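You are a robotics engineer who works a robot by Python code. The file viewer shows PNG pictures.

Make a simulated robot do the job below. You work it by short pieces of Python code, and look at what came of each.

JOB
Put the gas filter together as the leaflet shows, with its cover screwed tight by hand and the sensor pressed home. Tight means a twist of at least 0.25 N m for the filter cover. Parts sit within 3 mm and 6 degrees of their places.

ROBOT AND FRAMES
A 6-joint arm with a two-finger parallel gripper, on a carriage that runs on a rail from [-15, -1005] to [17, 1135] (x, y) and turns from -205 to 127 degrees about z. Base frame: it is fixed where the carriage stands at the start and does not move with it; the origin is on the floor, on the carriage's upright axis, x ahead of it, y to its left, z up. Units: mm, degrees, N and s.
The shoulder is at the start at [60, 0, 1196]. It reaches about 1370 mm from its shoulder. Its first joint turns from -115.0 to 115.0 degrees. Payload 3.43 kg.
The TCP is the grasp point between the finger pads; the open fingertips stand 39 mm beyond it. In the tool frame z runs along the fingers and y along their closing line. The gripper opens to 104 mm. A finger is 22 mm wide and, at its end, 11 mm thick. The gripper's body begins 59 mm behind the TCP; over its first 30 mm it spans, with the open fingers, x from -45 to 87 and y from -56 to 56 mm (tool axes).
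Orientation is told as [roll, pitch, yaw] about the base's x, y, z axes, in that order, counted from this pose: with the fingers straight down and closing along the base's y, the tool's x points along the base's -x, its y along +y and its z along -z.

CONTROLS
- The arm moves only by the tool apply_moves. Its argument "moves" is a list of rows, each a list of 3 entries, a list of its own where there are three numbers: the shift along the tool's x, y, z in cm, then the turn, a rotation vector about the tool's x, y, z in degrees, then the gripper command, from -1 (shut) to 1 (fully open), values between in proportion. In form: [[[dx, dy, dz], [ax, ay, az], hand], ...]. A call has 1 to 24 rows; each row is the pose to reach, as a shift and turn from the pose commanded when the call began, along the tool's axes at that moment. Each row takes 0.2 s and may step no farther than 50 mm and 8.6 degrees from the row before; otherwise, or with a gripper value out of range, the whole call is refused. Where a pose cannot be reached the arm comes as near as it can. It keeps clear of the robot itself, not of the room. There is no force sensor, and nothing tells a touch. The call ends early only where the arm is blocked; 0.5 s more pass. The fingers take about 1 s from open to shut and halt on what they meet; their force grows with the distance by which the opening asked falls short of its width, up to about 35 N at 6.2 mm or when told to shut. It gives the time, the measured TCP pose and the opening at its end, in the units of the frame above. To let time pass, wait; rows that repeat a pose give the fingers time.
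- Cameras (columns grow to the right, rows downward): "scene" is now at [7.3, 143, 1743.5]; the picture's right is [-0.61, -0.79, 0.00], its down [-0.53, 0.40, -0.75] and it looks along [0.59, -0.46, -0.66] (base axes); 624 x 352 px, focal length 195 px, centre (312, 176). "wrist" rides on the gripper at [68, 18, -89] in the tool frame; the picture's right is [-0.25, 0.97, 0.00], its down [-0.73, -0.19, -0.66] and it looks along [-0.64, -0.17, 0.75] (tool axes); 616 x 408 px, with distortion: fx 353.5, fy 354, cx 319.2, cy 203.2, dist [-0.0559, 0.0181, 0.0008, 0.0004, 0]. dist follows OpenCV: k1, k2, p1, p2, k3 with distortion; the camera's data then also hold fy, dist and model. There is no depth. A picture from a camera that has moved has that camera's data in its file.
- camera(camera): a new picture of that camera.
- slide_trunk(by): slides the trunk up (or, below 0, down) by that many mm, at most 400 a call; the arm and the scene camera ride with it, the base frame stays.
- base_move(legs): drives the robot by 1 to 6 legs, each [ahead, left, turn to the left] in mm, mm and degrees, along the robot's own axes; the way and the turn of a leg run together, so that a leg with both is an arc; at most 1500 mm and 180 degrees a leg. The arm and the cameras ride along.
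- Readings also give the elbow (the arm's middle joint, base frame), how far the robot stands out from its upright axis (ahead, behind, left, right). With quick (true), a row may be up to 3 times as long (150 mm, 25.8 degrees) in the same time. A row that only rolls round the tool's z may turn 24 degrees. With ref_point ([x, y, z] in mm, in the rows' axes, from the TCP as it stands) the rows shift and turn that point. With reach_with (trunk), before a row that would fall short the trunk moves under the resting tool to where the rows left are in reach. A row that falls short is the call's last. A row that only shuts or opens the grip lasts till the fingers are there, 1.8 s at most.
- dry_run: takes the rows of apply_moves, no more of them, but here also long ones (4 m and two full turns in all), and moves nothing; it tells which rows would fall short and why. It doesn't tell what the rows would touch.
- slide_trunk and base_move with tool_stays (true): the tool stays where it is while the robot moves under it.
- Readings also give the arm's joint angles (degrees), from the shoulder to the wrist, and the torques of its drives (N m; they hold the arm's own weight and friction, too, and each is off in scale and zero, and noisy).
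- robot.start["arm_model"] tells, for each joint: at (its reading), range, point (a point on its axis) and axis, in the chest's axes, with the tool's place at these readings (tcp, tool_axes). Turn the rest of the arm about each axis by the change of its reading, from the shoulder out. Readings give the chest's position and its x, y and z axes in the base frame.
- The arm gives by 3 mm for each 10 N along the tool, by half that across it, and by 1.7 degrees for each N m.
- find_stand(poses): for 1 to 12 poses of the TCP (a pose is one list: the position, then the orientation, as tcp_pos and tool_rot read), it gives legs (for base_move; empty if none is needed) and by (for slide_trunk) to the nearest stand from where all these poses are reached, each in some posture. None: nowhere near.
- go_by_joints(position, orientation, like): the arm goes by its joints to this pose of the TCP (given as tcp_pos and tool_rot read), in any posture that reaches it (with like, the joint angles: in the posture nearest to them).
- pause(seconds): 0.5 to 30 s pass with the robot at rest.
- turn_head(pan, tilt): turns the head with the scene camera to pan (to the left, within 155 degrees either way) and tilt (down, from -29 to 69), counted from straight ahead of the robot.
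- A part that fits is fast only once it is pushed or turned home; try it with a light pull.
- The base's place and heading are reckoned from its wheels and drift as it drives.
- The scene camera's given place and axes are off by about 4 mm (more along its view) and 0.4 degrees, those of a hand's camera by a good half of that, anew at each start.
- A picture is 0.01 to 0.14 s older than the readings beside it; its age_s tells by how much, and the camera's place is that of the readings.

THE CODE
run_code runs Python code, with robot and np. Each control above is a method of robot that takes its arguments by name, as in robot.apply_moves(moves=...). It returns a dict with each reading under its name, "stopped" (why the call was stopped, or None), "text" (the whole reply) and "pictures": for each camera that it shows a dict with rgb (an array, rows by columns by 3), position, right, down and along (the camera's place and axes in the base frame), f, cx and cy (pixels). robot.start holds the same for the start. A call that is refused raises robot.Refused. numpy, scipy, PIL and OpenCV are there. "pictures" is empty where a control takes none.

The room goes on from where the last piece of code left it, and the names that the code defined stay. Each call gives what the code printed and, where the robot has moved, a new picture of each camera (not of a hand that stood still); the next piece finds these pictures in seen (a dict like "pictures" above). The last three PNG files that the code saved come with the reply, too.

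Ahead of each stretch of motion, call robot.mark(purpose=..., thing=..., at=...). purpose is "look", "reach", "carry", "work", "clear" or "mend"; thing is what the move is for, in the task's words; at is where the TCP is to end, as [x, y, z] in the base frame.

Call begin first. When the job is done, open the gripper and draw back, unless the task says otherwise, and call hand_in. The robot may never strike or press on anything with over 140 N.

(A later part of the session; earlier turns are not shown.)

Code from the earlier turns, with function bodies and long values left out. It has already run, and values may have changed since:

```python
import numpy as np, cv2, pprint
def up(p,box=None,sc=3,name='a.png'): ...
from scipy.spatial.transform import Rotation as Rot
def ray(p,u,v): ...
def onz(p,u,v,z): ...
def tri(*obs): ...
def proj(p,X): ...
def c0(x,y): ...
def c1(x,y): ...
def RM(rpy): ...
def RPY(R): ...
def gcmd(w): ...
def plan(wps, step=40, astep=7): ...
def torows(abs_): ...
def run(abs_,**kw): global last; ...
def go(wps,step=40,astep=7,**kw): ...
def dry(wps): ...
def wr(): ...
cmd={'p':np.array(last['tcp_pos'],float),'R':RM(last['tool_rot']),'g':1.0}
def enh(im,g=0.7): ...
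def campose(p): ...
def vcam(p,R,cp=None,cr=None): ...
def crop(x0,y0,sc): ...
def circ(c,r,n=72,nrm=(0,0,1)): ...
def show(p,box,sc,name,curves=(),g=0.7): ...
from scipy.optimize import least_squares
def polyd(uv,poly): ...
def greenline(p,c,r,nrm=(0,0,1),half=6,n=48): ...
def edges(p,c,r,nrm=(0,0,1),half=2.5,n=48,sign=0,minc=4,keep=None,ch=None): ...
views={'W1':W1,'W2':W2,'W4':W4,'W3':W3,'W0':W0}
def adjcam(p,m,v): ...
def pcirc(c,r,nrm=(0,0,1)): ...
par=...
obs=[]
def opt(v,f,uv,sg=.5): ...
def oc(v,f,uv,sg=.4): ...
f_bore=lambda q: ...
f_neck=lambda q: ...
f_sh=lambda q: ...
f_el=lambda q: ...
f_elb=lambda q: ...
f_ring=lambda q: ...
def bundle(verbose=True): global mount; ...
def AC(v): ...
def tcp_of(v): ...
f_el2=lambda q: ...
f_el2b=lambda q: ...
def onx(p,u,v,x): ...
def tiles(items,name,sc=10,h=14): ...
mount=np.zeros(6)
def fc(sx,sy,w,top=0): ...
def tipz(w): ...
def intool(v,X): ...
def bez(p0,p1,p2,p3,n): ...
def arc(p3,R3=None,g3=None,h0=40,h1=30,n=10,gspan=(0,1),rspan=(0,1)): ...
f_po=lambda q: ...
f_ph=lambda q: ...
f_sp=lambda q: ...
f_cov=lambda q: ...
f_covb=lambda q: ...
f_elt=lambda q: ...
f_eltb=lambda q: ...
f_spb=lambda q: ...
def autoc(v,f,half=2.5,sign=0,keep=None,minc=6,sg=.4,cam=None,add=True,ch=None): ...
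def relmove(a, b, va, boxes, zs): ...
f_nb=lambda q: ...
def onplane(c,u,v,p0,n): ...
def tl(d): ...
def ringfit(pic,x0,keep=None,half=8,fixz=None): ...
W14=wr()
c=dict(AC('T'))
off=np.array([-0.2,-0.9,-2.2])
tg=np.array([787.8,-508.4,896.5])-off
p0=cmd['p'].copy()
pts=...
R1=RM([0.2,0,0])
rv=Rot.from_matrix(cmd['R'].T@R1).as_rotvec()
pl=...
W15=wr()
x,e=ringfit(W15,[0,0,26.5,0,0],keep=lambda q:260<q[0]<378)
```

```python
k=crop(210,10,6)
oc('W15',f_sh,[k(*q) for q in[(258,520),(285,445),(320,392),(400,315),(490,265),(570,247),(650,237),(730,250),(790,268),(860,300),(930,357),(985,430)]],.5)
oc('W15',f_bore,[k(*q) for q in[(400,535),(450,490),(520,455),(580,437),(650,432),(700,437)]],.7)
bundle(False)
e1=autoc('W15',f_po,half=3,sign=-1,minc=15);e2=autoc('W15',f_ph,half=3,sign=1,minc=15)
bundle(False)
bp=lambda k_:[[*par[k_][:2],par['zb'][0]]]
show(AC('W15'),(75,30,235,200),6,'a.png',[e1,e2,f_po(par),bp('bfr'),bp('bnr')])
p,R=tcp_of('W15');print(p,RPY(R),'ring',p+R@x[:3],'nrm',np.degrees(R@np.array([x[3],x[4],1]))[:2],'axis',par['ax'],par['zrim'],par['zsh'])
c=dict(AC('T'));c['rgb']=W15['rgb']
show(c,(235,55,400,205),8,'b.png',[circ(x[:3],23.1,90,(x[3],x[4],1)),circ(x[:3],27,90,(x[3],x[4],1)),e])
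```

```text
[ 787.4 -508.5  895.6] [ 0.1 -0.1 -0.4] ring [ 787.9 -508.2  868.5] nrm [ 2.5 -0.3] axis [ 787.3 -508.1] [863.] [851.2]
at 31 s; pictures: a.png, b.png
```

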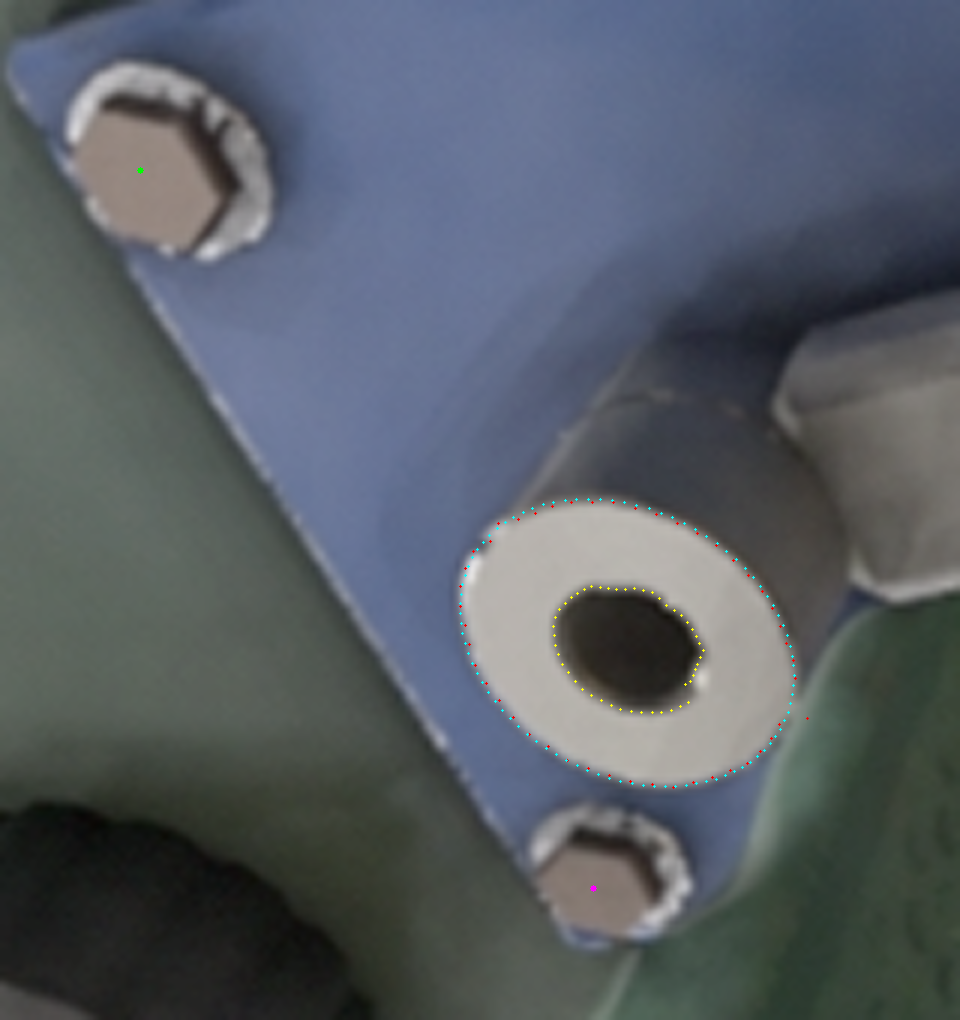

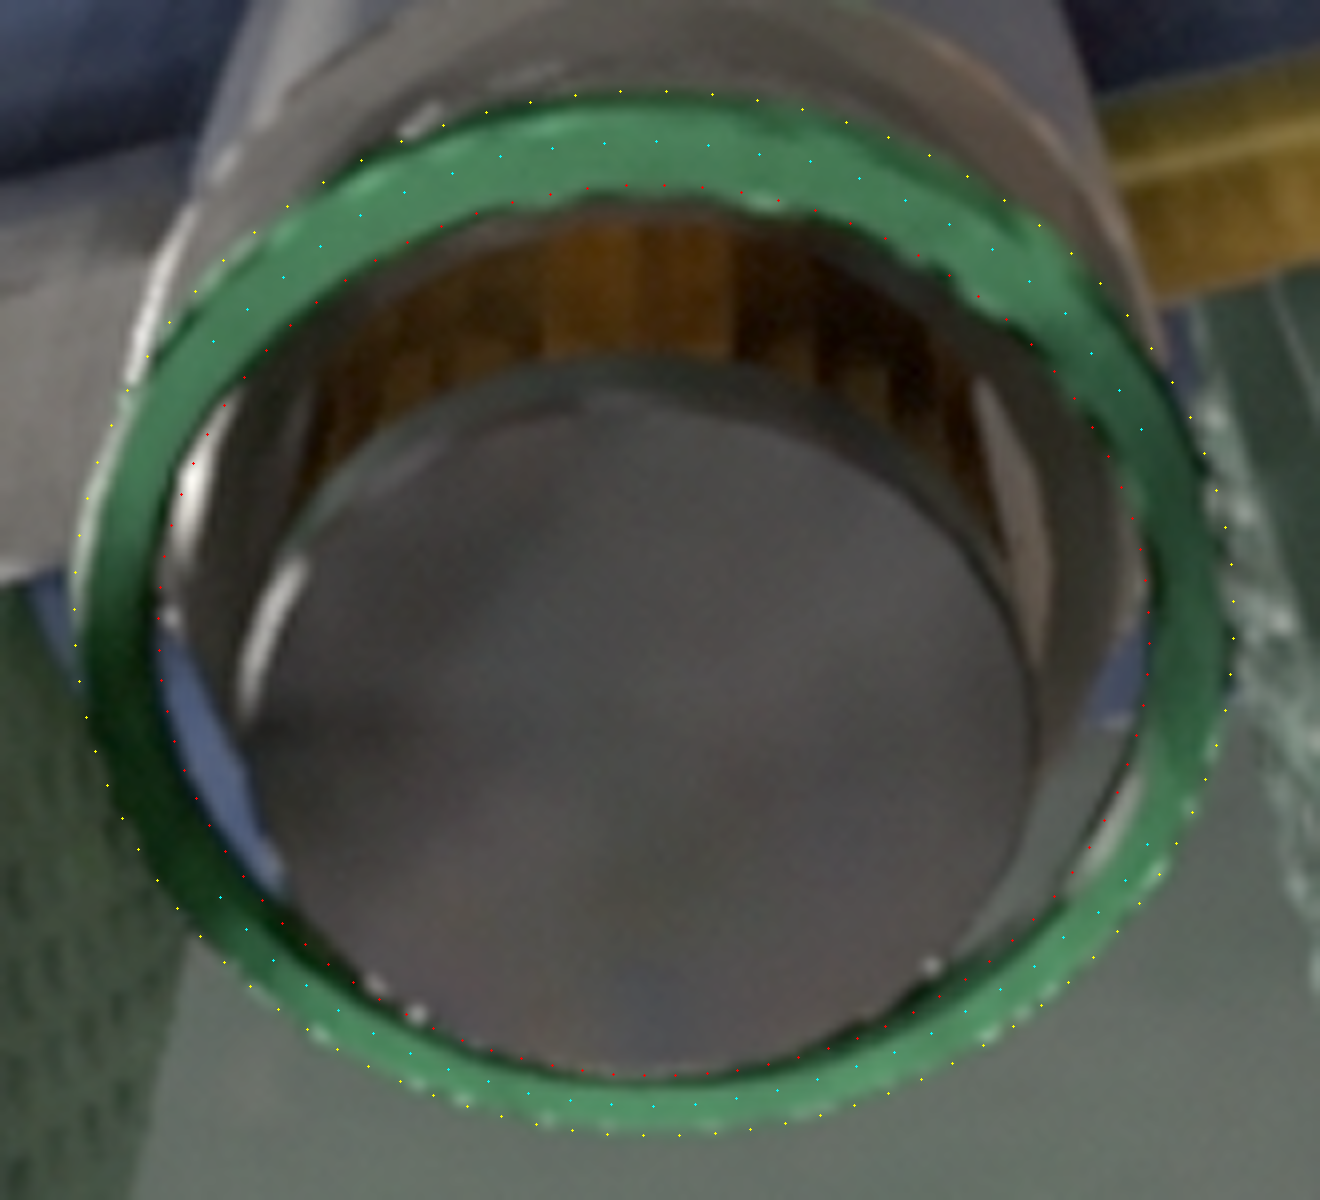

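```python
robot.mark(purpose="carry",thing="O-ring",at=[788,-508,882])
rc0=tl([0,0,27.]);R1=RM([0.3,1.8,0])
b=rc0+[-.6,.1,0]-R1[:,2]*27
go([(b+[0,0,-dz],R1,None,1) for dz in(1,2.5,4,5.5,7,9,11,13)])
W16=wr();views['W16']=W16
x,e=ringfit(W16,[0,0,26.5,0,0],keep=lambda q:260<q[0]<378 and q[1]<100 or (q[1]>185))
show(AC('W16'),(210,10,430,215),6,'a.png',[proj(AC('T'),circ(x[:3],25,90,(x[3],x[4],1))),f_sh(par),f_bore(par)])
```

```text
t 32.9 tcp [789.0, -509.0, 885.1] rot [0.4, 2.0, -0.2] w 52.9 | cmd [ 788.2 -507.4  885.7] [0.3 1.8 0. ] 
 J [0.3, 37.8, 0.0, 110.1, 0.7, 34.0, -1.4] T [0.72, -53.7, 1.79, -8.4, -0.05, 0.0, 0.13] chest [-6.7, -495.6, 947.2]
ring in tool [1.01, 0.84, 21.56] tilt [-8.85, -1.39] rms 0.21 21
at 33 s; pictures: scene, wrist, a.png
```

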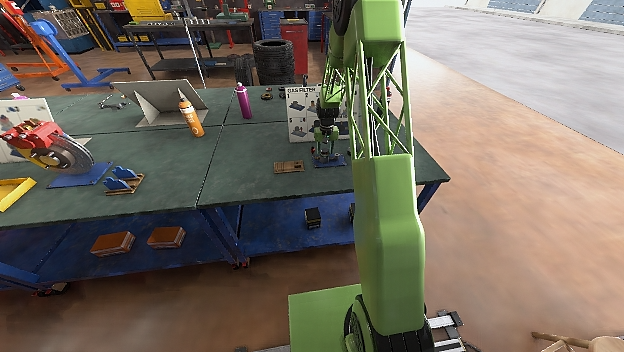

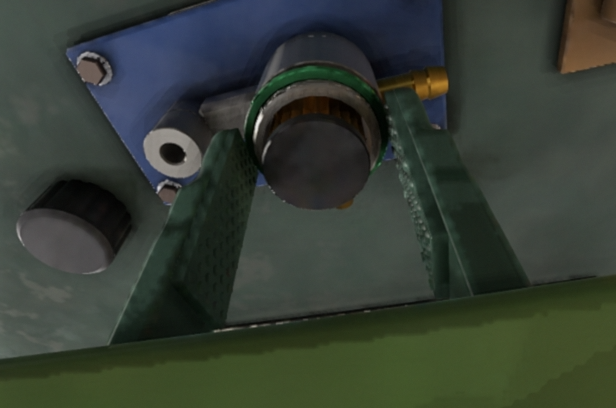

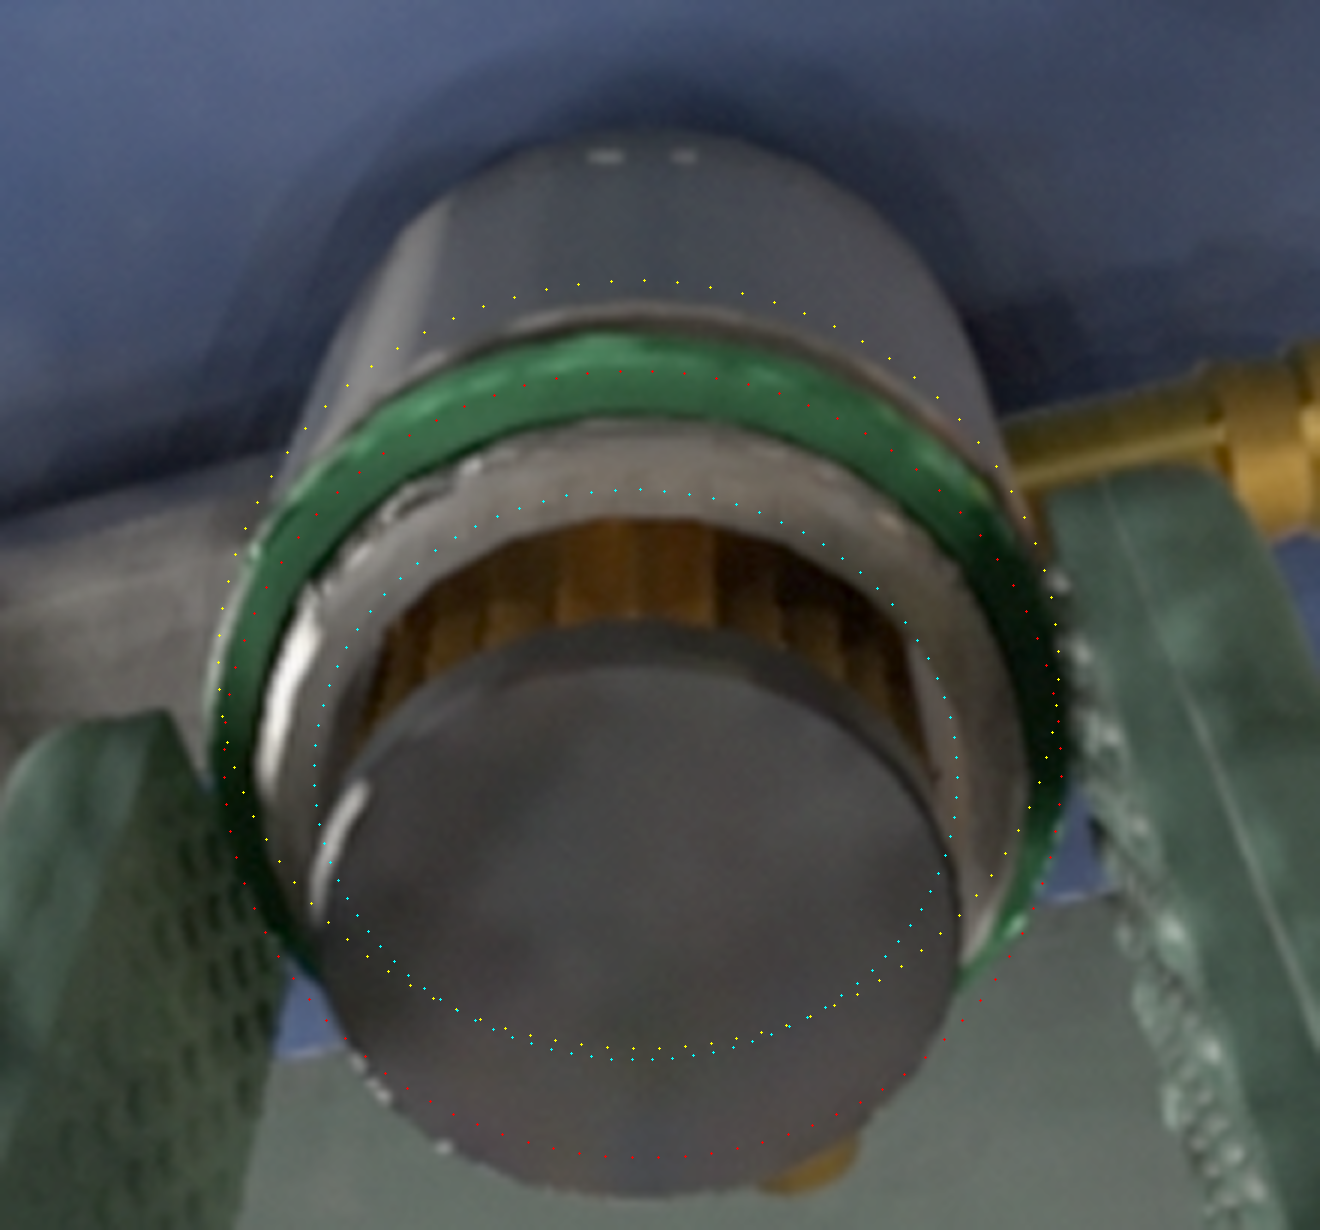

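```python
k=crop(210,10,6)
oc('W16',f_sh,[k(*q) for q in[(430,358),(520,322),(640,304),(740,315),(840,358),(930,422)]],.6)
oc('W16',f_bore,[k(*q) for q in[(395,625),(450,575),(520,540),(600,517),(700,519),(780,543),(850,585),(900,625)]],.5)
bundle(False)
e1=autoc('W16',f_po,half=4,sign=-1,minc=15,keep=lambda q:q[0]<196);e2=autoc('W16',f_ph,half=3,sign=1,minc=15)
bundle(False)
show(AC('W16'),(60,40,220,210),5,'a.png',[e1,e2,f_po(par),bp('bfr'),bp('bnr')])
p,R=tcp_of('W16');print(p,RPY(R),'ring',p+R@[0,.3,27],'axis',par['ax'],par['zrim'],par['zsh'])
```

```text
[ 788.4 -508.9  883.5] [ 0.3  2.  -0.3] ring [ 787.5 -508.4  856.5] axis [ 787.6 -508.1] [862.9] [851.1]
at 33 s; pictures: a.png
```

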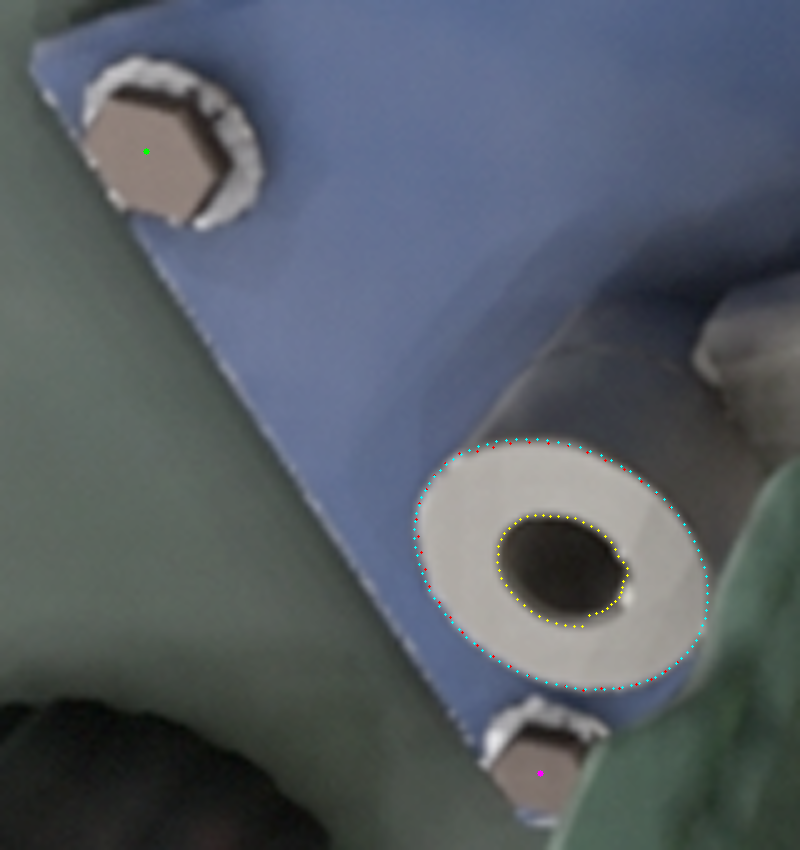

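```python
robot.mark(purpose="carry",thing="O-ring",at=[788.4,-508.7,880])
b=cmd['p'].copy()
go([(b+[0,0,-2],None,None,1),(b+[0,0,-3.6],None,None,1)])
robot.mark(purpose="clear",thing="O-ring",at=[788,-508,925])
go([(b+[0,0,-3.4],None,gcmd(56),1),(b+[0,0,-2.5],None,gcmd(62),1),(b+[0,0,1],None,gcmd(68),1),(b+[0,0,14],None,gcmd(73),1),(b+[0,0,30],RM([0.2,1,1]),gcmd(77),1),(b+[0,-1,43],RM([0.2,0,5]),gcmd(80),1)])
W17=wr();views['W17']=W17
show(AC('W17'),(230,0,410,180),7,'a.png',[pcirc([*par['ax'],853.1],25),f_bore(par)])
```

```text
t 33.5 tcp [789.7, -508.8, 880.9] rot [0.3, 1.9, -0.2] w 52.9 | cmd [ 788.2 -507.4  882.1] [0.3 1.8 0. ] 
 J [0.3, 38.0, 0.0, 110.2, 0.6, 33.7, -1.2] T [-1.01, -53.0, 1.62, -7.71, 0.15, 0.0, 0.04] chest [-6.8, -495.7, 947.2]
t 35.2 tcp [787.9, -509.0, 926.5] rot [0.0, 0.1, 5.1] w 80.0 | cmd [ 788.2 -508.4  928.7] [0.2 0.  5. ] 
 J [0.2, 34.6, 0.0, 109.8, -0.1, 35.7, -5.9] T [0.66, -52.34, 1.87, -9.26, 0.03, 0.06, 0.17] chest [-6.6, -495.6, 947.1]
at 35 s; pictures: scene, wrist, a.png
```

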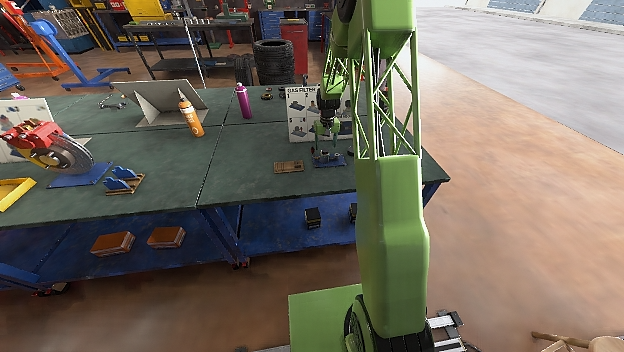

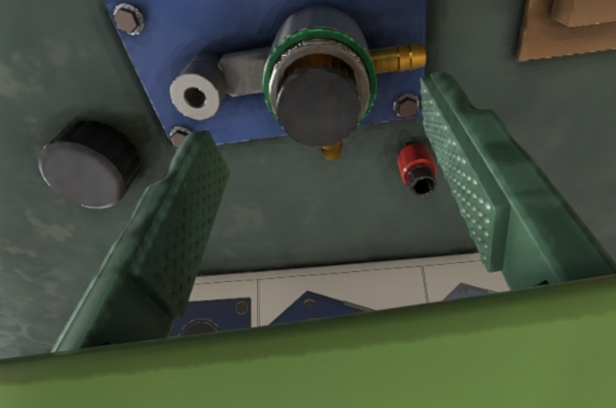

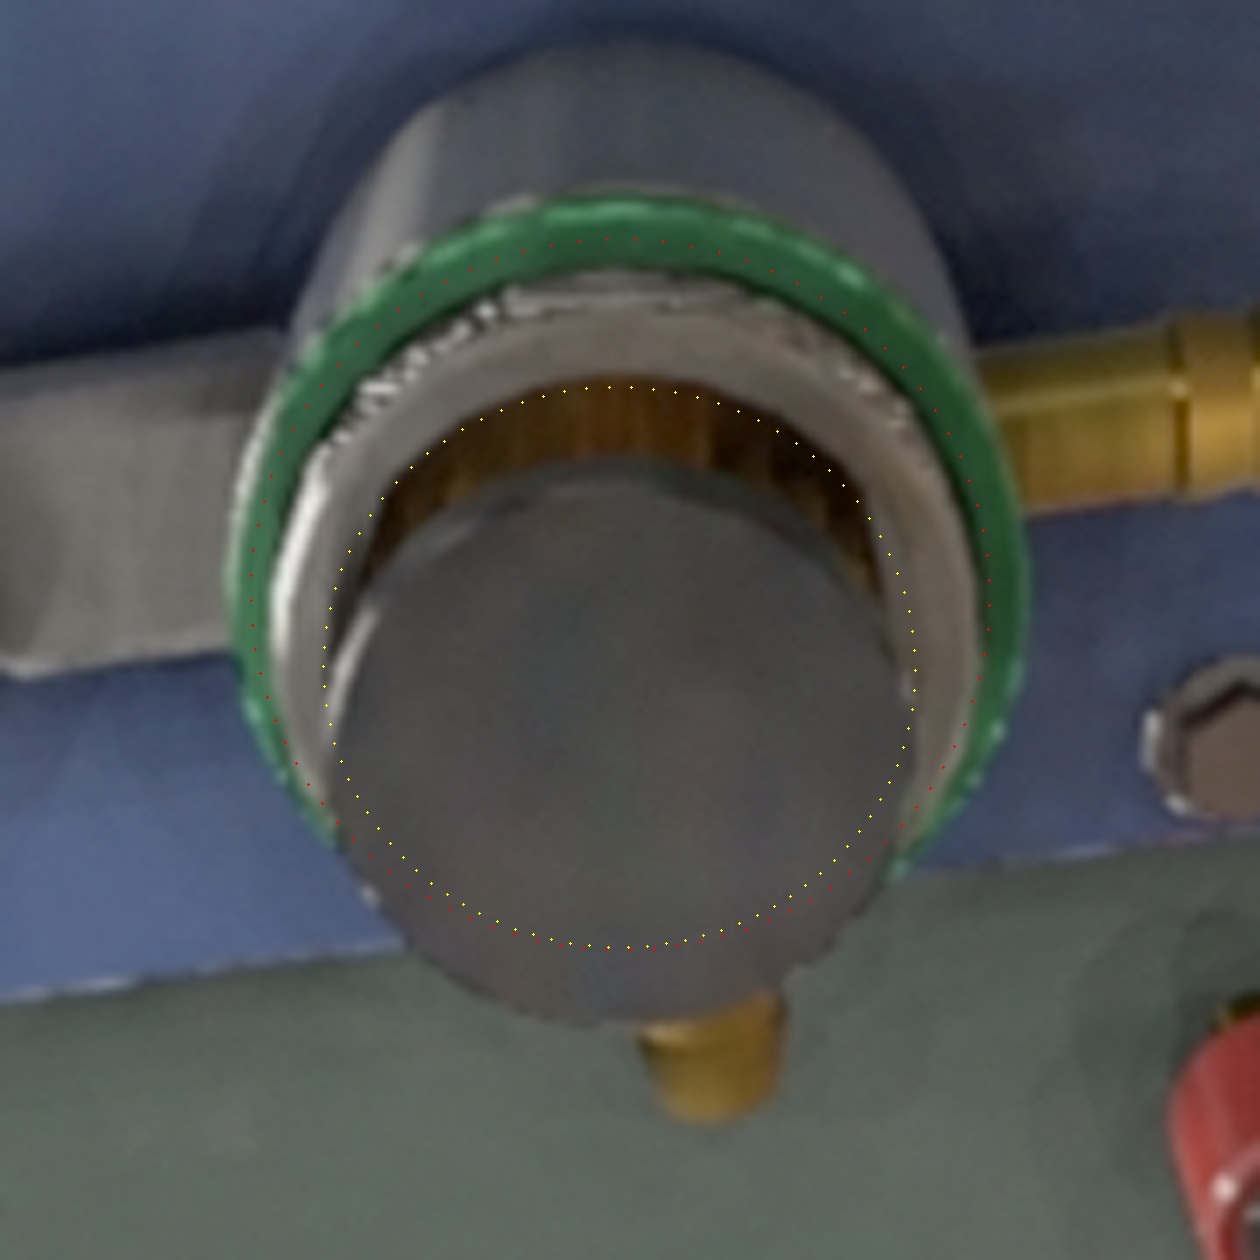

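```python
k=crop(230,0,7)
oc('W17',f_bore,[k(*q) for q in[(390,490),(450,432),(520,395),(600,374),(700,380),(770,412),(850,470)]],.5)
bundle(False)
e1=autoc('W17',f_po,half=4,sign=-1,minc=15);e2=autoc('W17',f_ph,half=3,sign=1,minc=15)
bundle(False)
show(AC('W17'),(25,105,155,220),9,'a.png',[f_cov(par),f_covb(par)])
show(AC('W16'),(5,165,145,285),8,'b.png',[f_cov(par),f_covb(par)])
show(AC('W17'),(380,85,460,205),9,'c.png',[bp('bfl')])
```

```text
at 35 s; pictures: a.png, b.png, c.png
```

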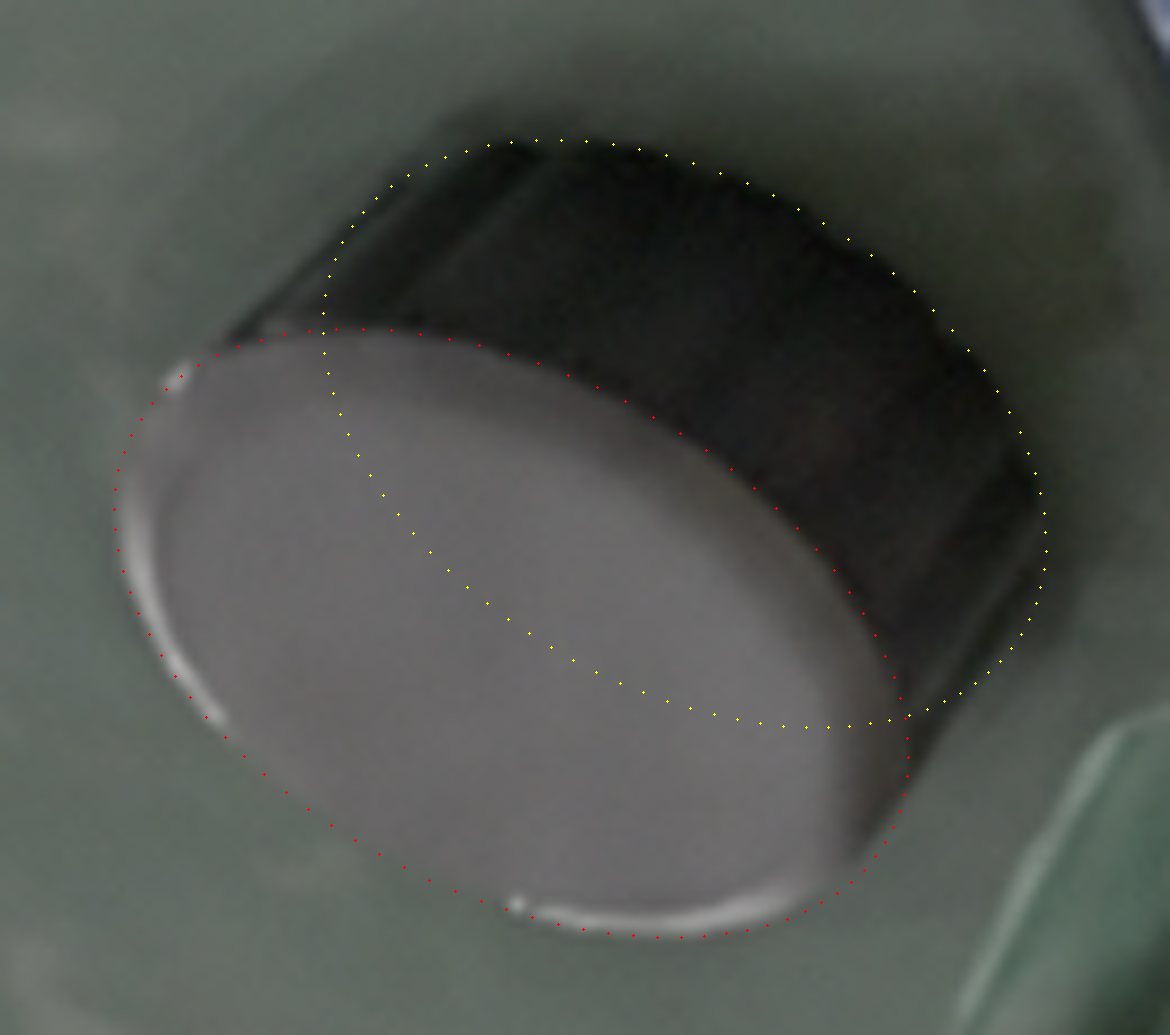

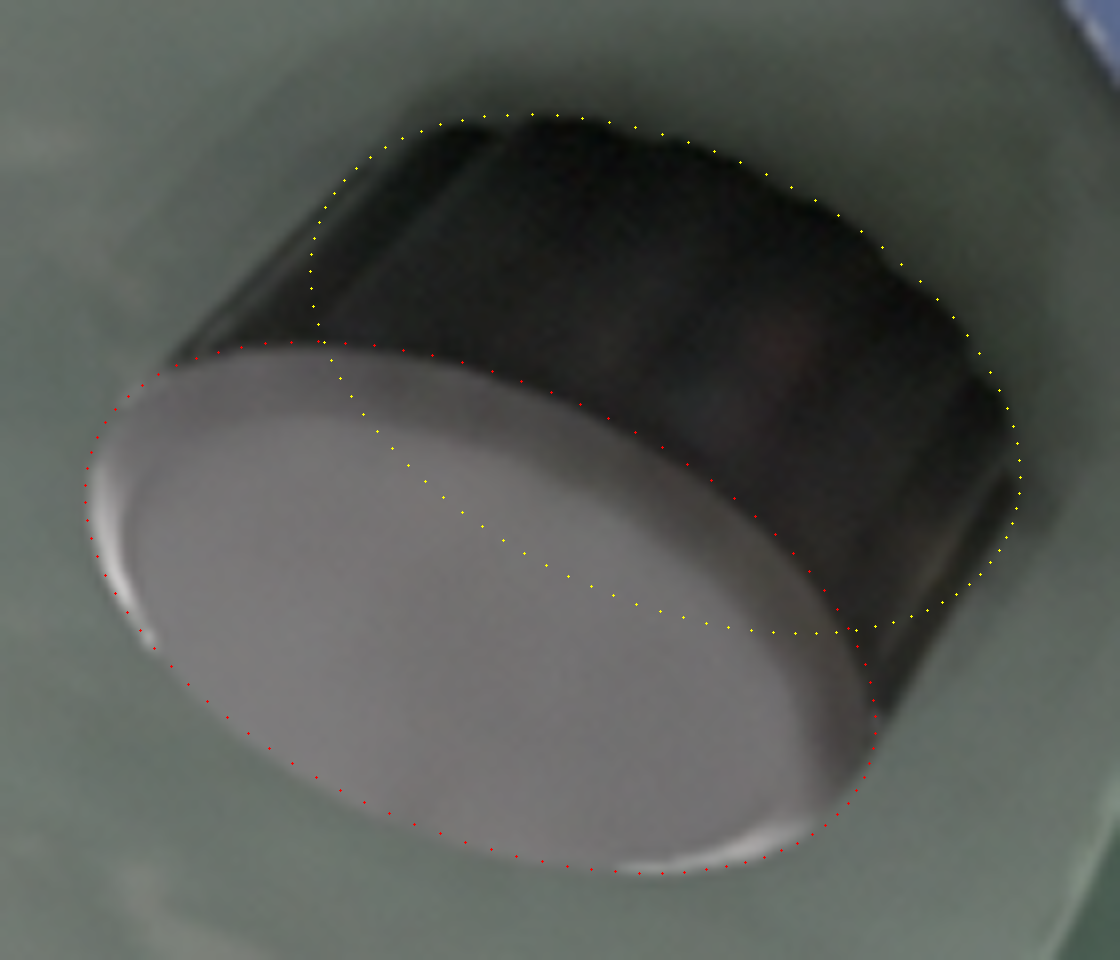

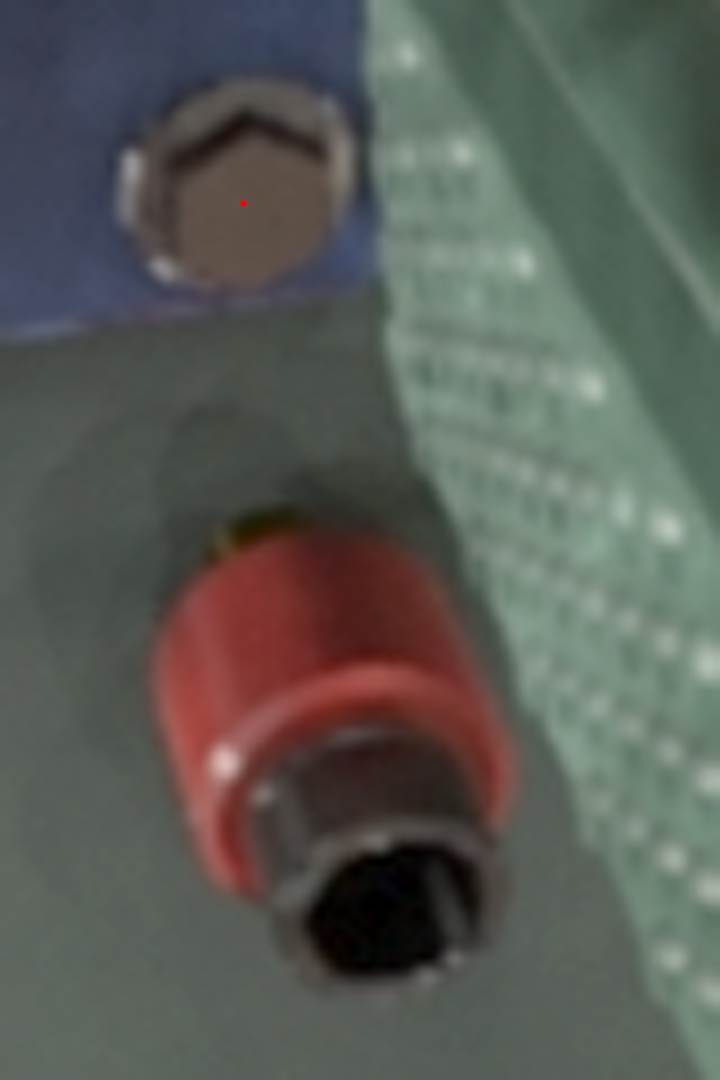

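```python
off=np.array([0.,-0.5,-2.2])
robot.mark(purpose="reach",thing="filter cover",at=[831,-677,872])
pl=arc(np.array([831,-677.2,872])-off,[0.1,0,85],gcmd(78),h0=10,h1=55,n=11)
d=robot.dry_run(moves=torows(pl));print(d['text'])
if 'every row' in d['text']:
    run(pl);W18=wr();views['W18']=W18
    show(AC('W18'),(220,10,430,200),6,'a.png',[f_cov(par),f_covb(par)])
```

```text
every row is in reach
t 37.9 tcp [832.0, -676.7, 873.6] rot [-0.2, -0.1, 85.0] w 78.2 | cmd [ 831.  -676.7  874.2] [ 0.1  0.  85. ] 
 J [12.3, 41.5, 0.0, 102.7, 0.0, 35.7, -98.0] T [1.18, -57.54, 2.01, -9.24, -0.13, 0.07, 0.12] chest [-6.7, -495.6, 947.2]
at 38 s; pictures: scene, wrist, a.png
```

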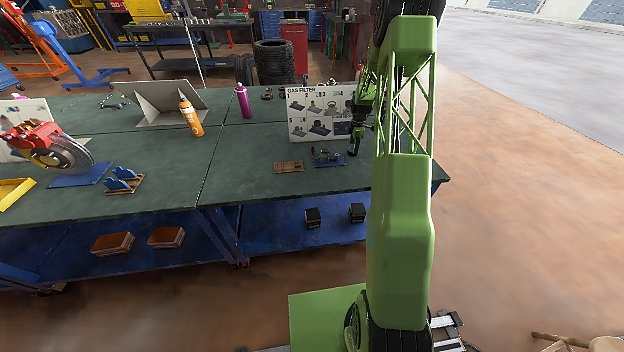

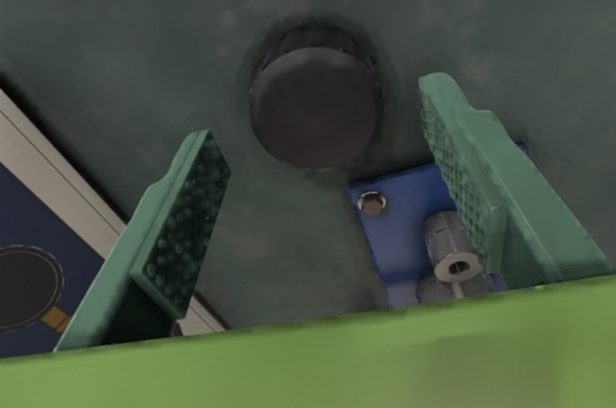

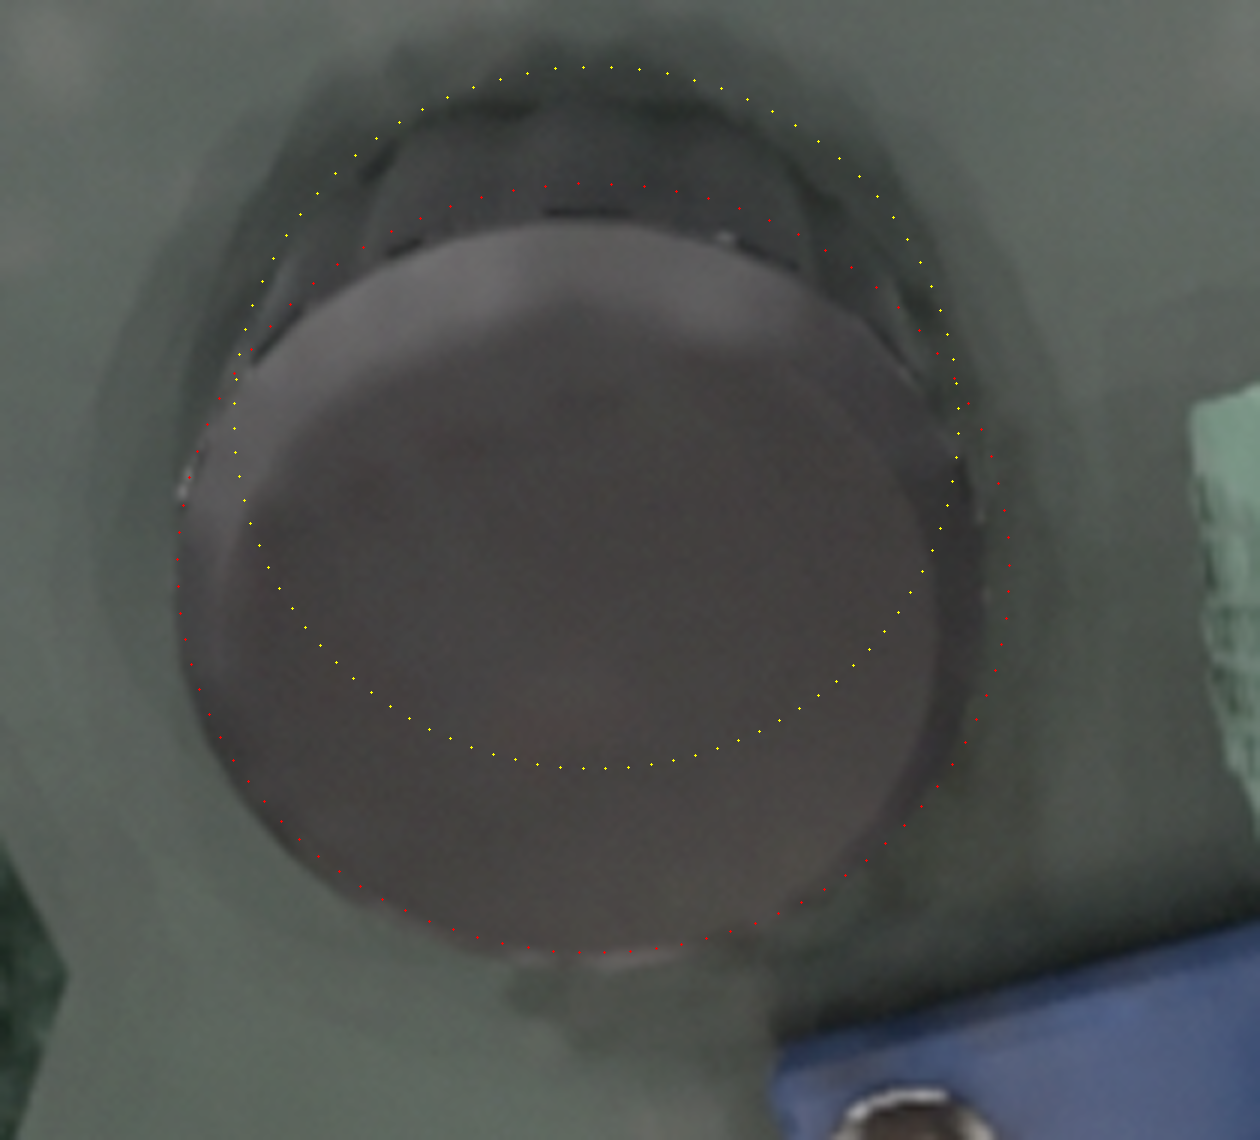

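```python
k=crop(220,10,6)
oc('W18',f_cov,[k(*q) for q in[(178,580),(190,690),(240,800),(320,880),(460,948),(620,968),(780,925),(900,825),(965,710),(985,590),(965,460),(900,360),(770,255),(590,219),(410,250),(275,338),(190,470)]],.6)
oc('W18',f_covb,[k(*q) for q in[(600,95),(440,115),(720,110),(370,175),(820,195)]],1.2)
k=crop(5,165,8)
oc('W16',f_cov,[k(*q) for q in[(88,500),(110,410),(180,365),(300,347),(450,362),(600,418),(720,492),(820,592),(872,720),(830,822),(660,874),(125,610)]],.5)
k=crop(25,105,9)
oc('W17',f_cov,[k(*q) for q in[(120,520),(175,380),(280,337),(400,335),(550,372),(700,450),(820,560),(895,690),(880,845),(760,925),(650,935)]],.5)
opt('W18',lambda q:q['port'],(457.5,267.3),1.)
bundle(False)
show(AC('W18'),(340,170,520,310),7,'a.png',[f_po(par),f_ph(par),bp('bfr')])
print(par['cov'],par['zc'],par['rc'],par['zt'],tcp_of('W18')[0],intool('W18',[*par['cov'],par['zc'][0]]),mount)
```

```text
[ 830.9 -676.7] [828.1] [27.9] [800.7] [ 831.1 -676.5  873.1] [ 0.2  0.4 45. ] [-2.6  0.7  0.8  0.1  0.1  0. ]
at 38 s; pictures: a.png
```

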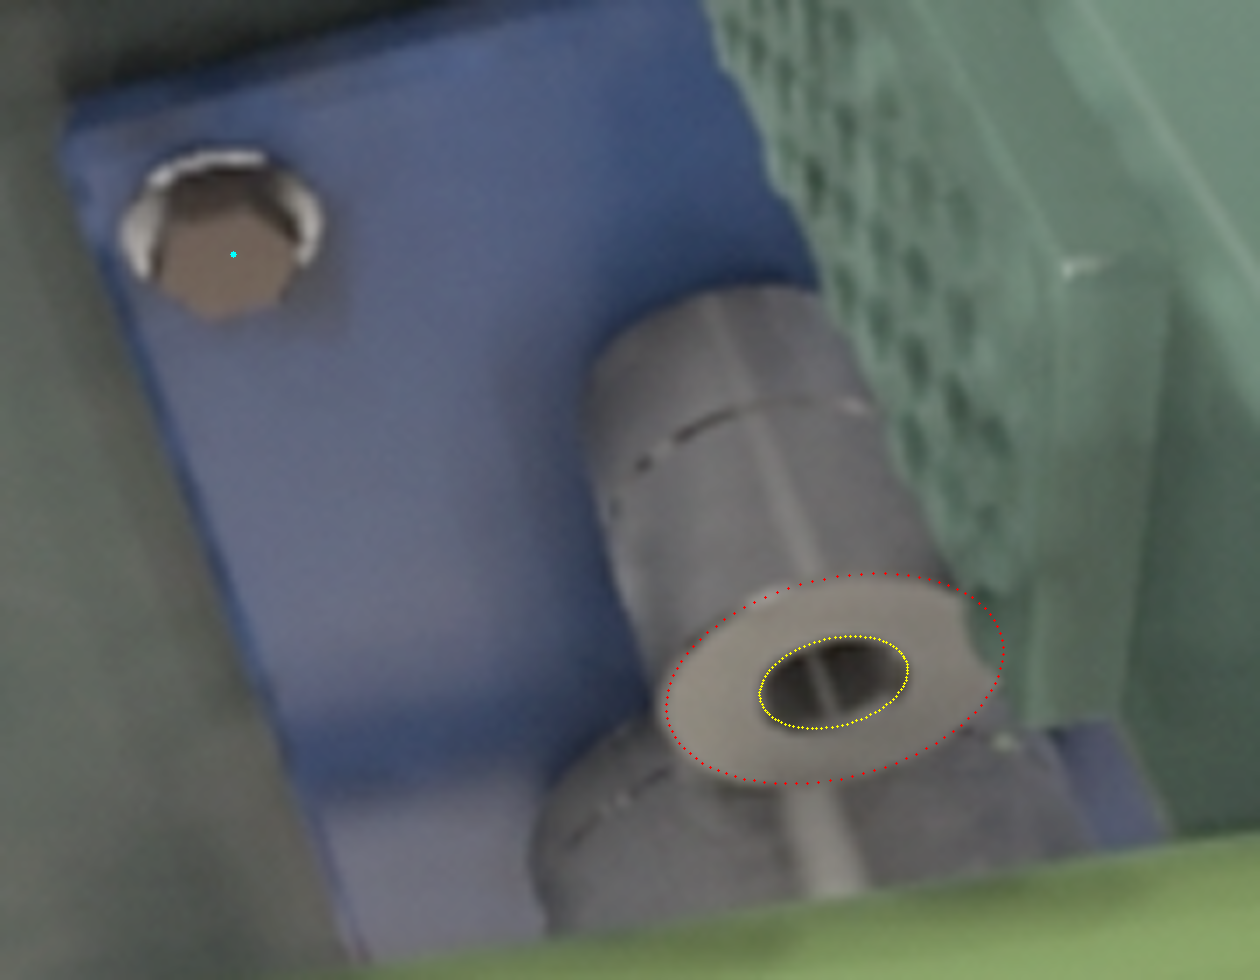

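```python
k=crop(340,170,7)
obs.pop();opt('W18',lambda q:q['port'],k(831,684),.4);opt('W18',lambda q:[*q['bfr'][:2],q['zb'][0]],k(227,262),.5)
bundle(False);print(intool('W18',[*par['cov'],par['zc'][0]]))
robot.mark(purpose="reach",thing="filter cover",at=[831,-677,840])
b=cmd['p']+[-.3,-.2,0]
go([(b+[0,0,-10],None,gcmd(77),1),(b+[0,0,-22],None,gcmd(74),1),(b+[0,0,-30],None,gcmd(70),1),(b+[0,0,-33],None,gcmd(66),1)])
W19=wr();views['W19']=W19
c=dict(AC('T'));c['rgb']=W19['rgb']
m=c['rgb'][110:150,295:345].mean();print(m)
show(c,(200,30,440,230),5,'a.png',[pcirc([0,0,12],27.9),pcirc([0,0,39.4],27.9)])
```

```text
[ 0.2  0.4 44.9]
t 39.0 tcp [829.9, -678.5, 840.5] rot [-0.1, -0.1, 85.0] w 66.4 | cmd [ 830.7 -676.9  841.2] [ 0.1  0.  85. ] 
 J [12.4, 43.5, 0.0, 103.6, 0.0, 32.8, -98.1] T [0.84, -58.15, 1.81, -8.77, 0.08, 0.06, 0.08] chest [-6.8, -495.7, 947.2]
37.861666666666665
at 39 s; pictures: scene, wrist, a.png
```

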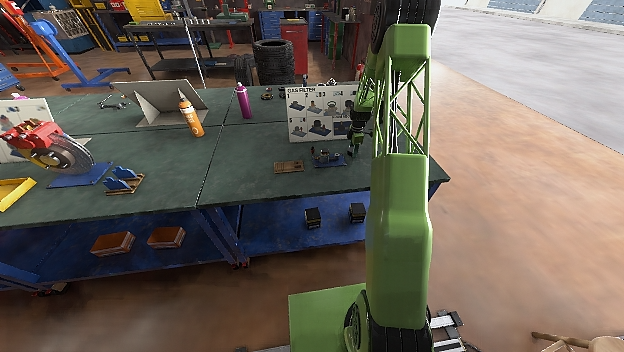

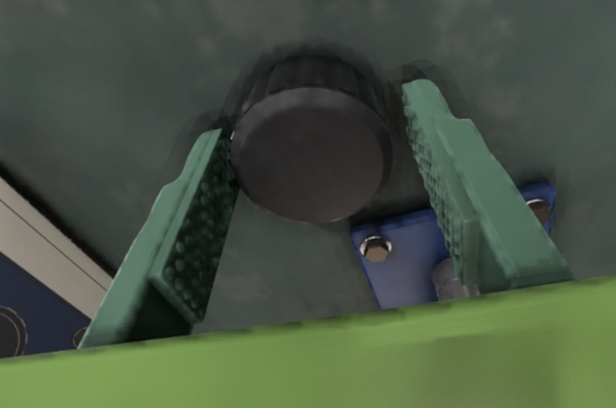

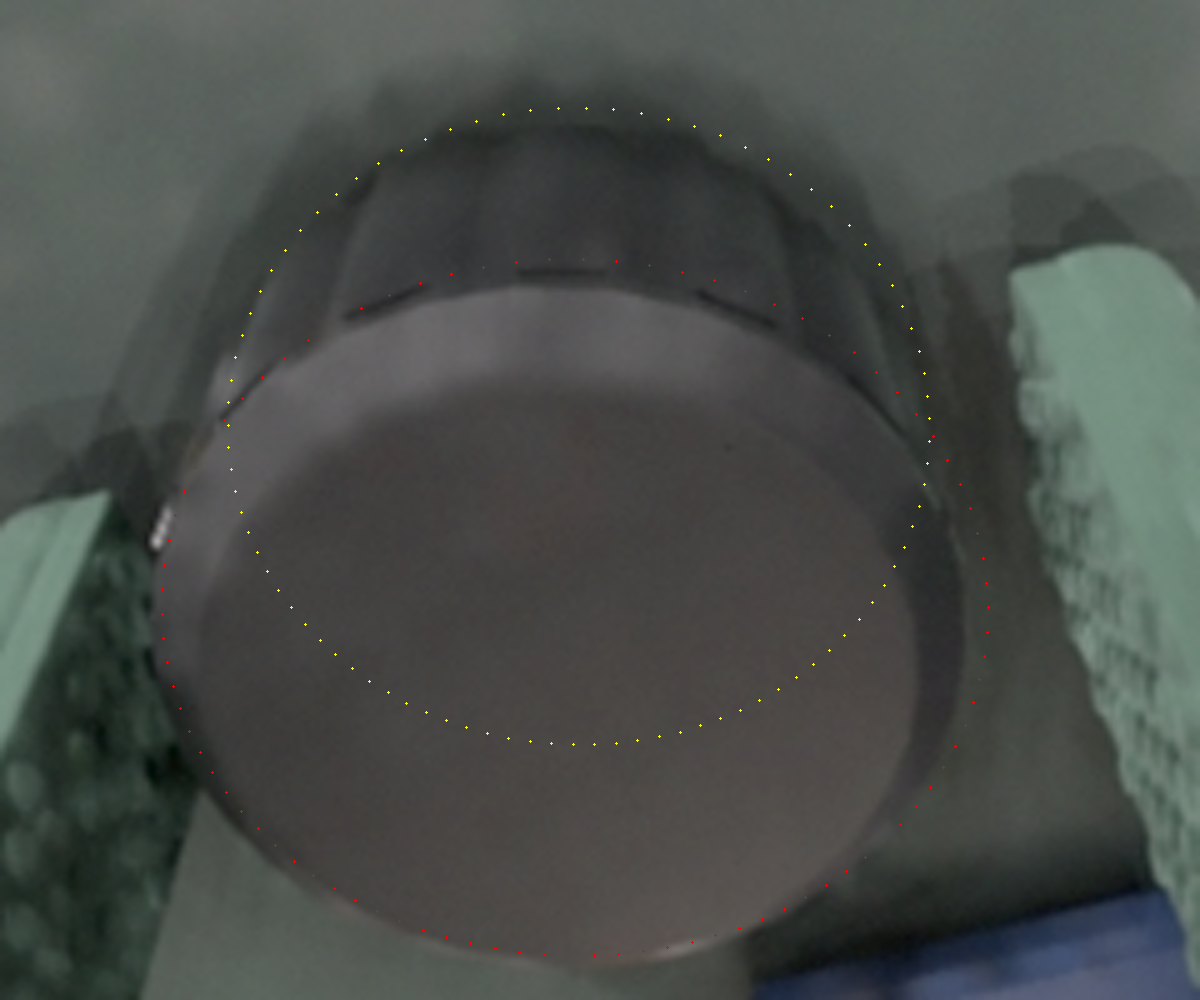

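```python
k=crop(200,30,5)
ec=np.array([k(*q) for q in[(152,620),(165,530),(250,395),(390,312),(560,283),(735,318),(870,408),(945,530),(963,640),(925,790),(850,875),(680,955),(580,968),(420,938),(300,875),(200,770)]])
c=AC('T')
o=least_squares(lambda x:np.r_[polyd(ec,proj(c,pcirc(x[:3],x[3]))),(x[2]-11.9)/.5],[0,0.1,12,27.5]);print(o.x,np.abs(o.fun).max())
go([(tl([o.x[0],o.x[1]*.7,0]),None,gcmd(60),1),(None,None,gcmd(54),1),(None,None,gcmd(46),1),(None,None,None,1)])
W20=wr();views['W20']=W20
c=dict(AC('T'));c['rgb']=W20['rgb']
show(c,(200,30,440,230),5,'a.png',[pcirc([0,0,12],o.x[3]),pcirc([0,0,39.4],27.9)])
```

```text
[-0.9 -1.2 11.9 27.7] 1.3312496596792631
t 40.1 tcp [830.4, -677.9, 839.5] rot [-0.1, -0.1, 85.0] w 55.8 | cmd [ 831.6 -676.1  841.2] [ 0.1  0.  85. ] 
 J [12.3, 43.6, 0.0, 103.5, 0.0, 32.8, -98.0] T [0.53, -59.03, 1.81, -9.02, 0.04, -0.01, 0.1] chest [-6.7, -495.6, 947.2]
at 40 s; pictures: scene, wrist, a.png
```

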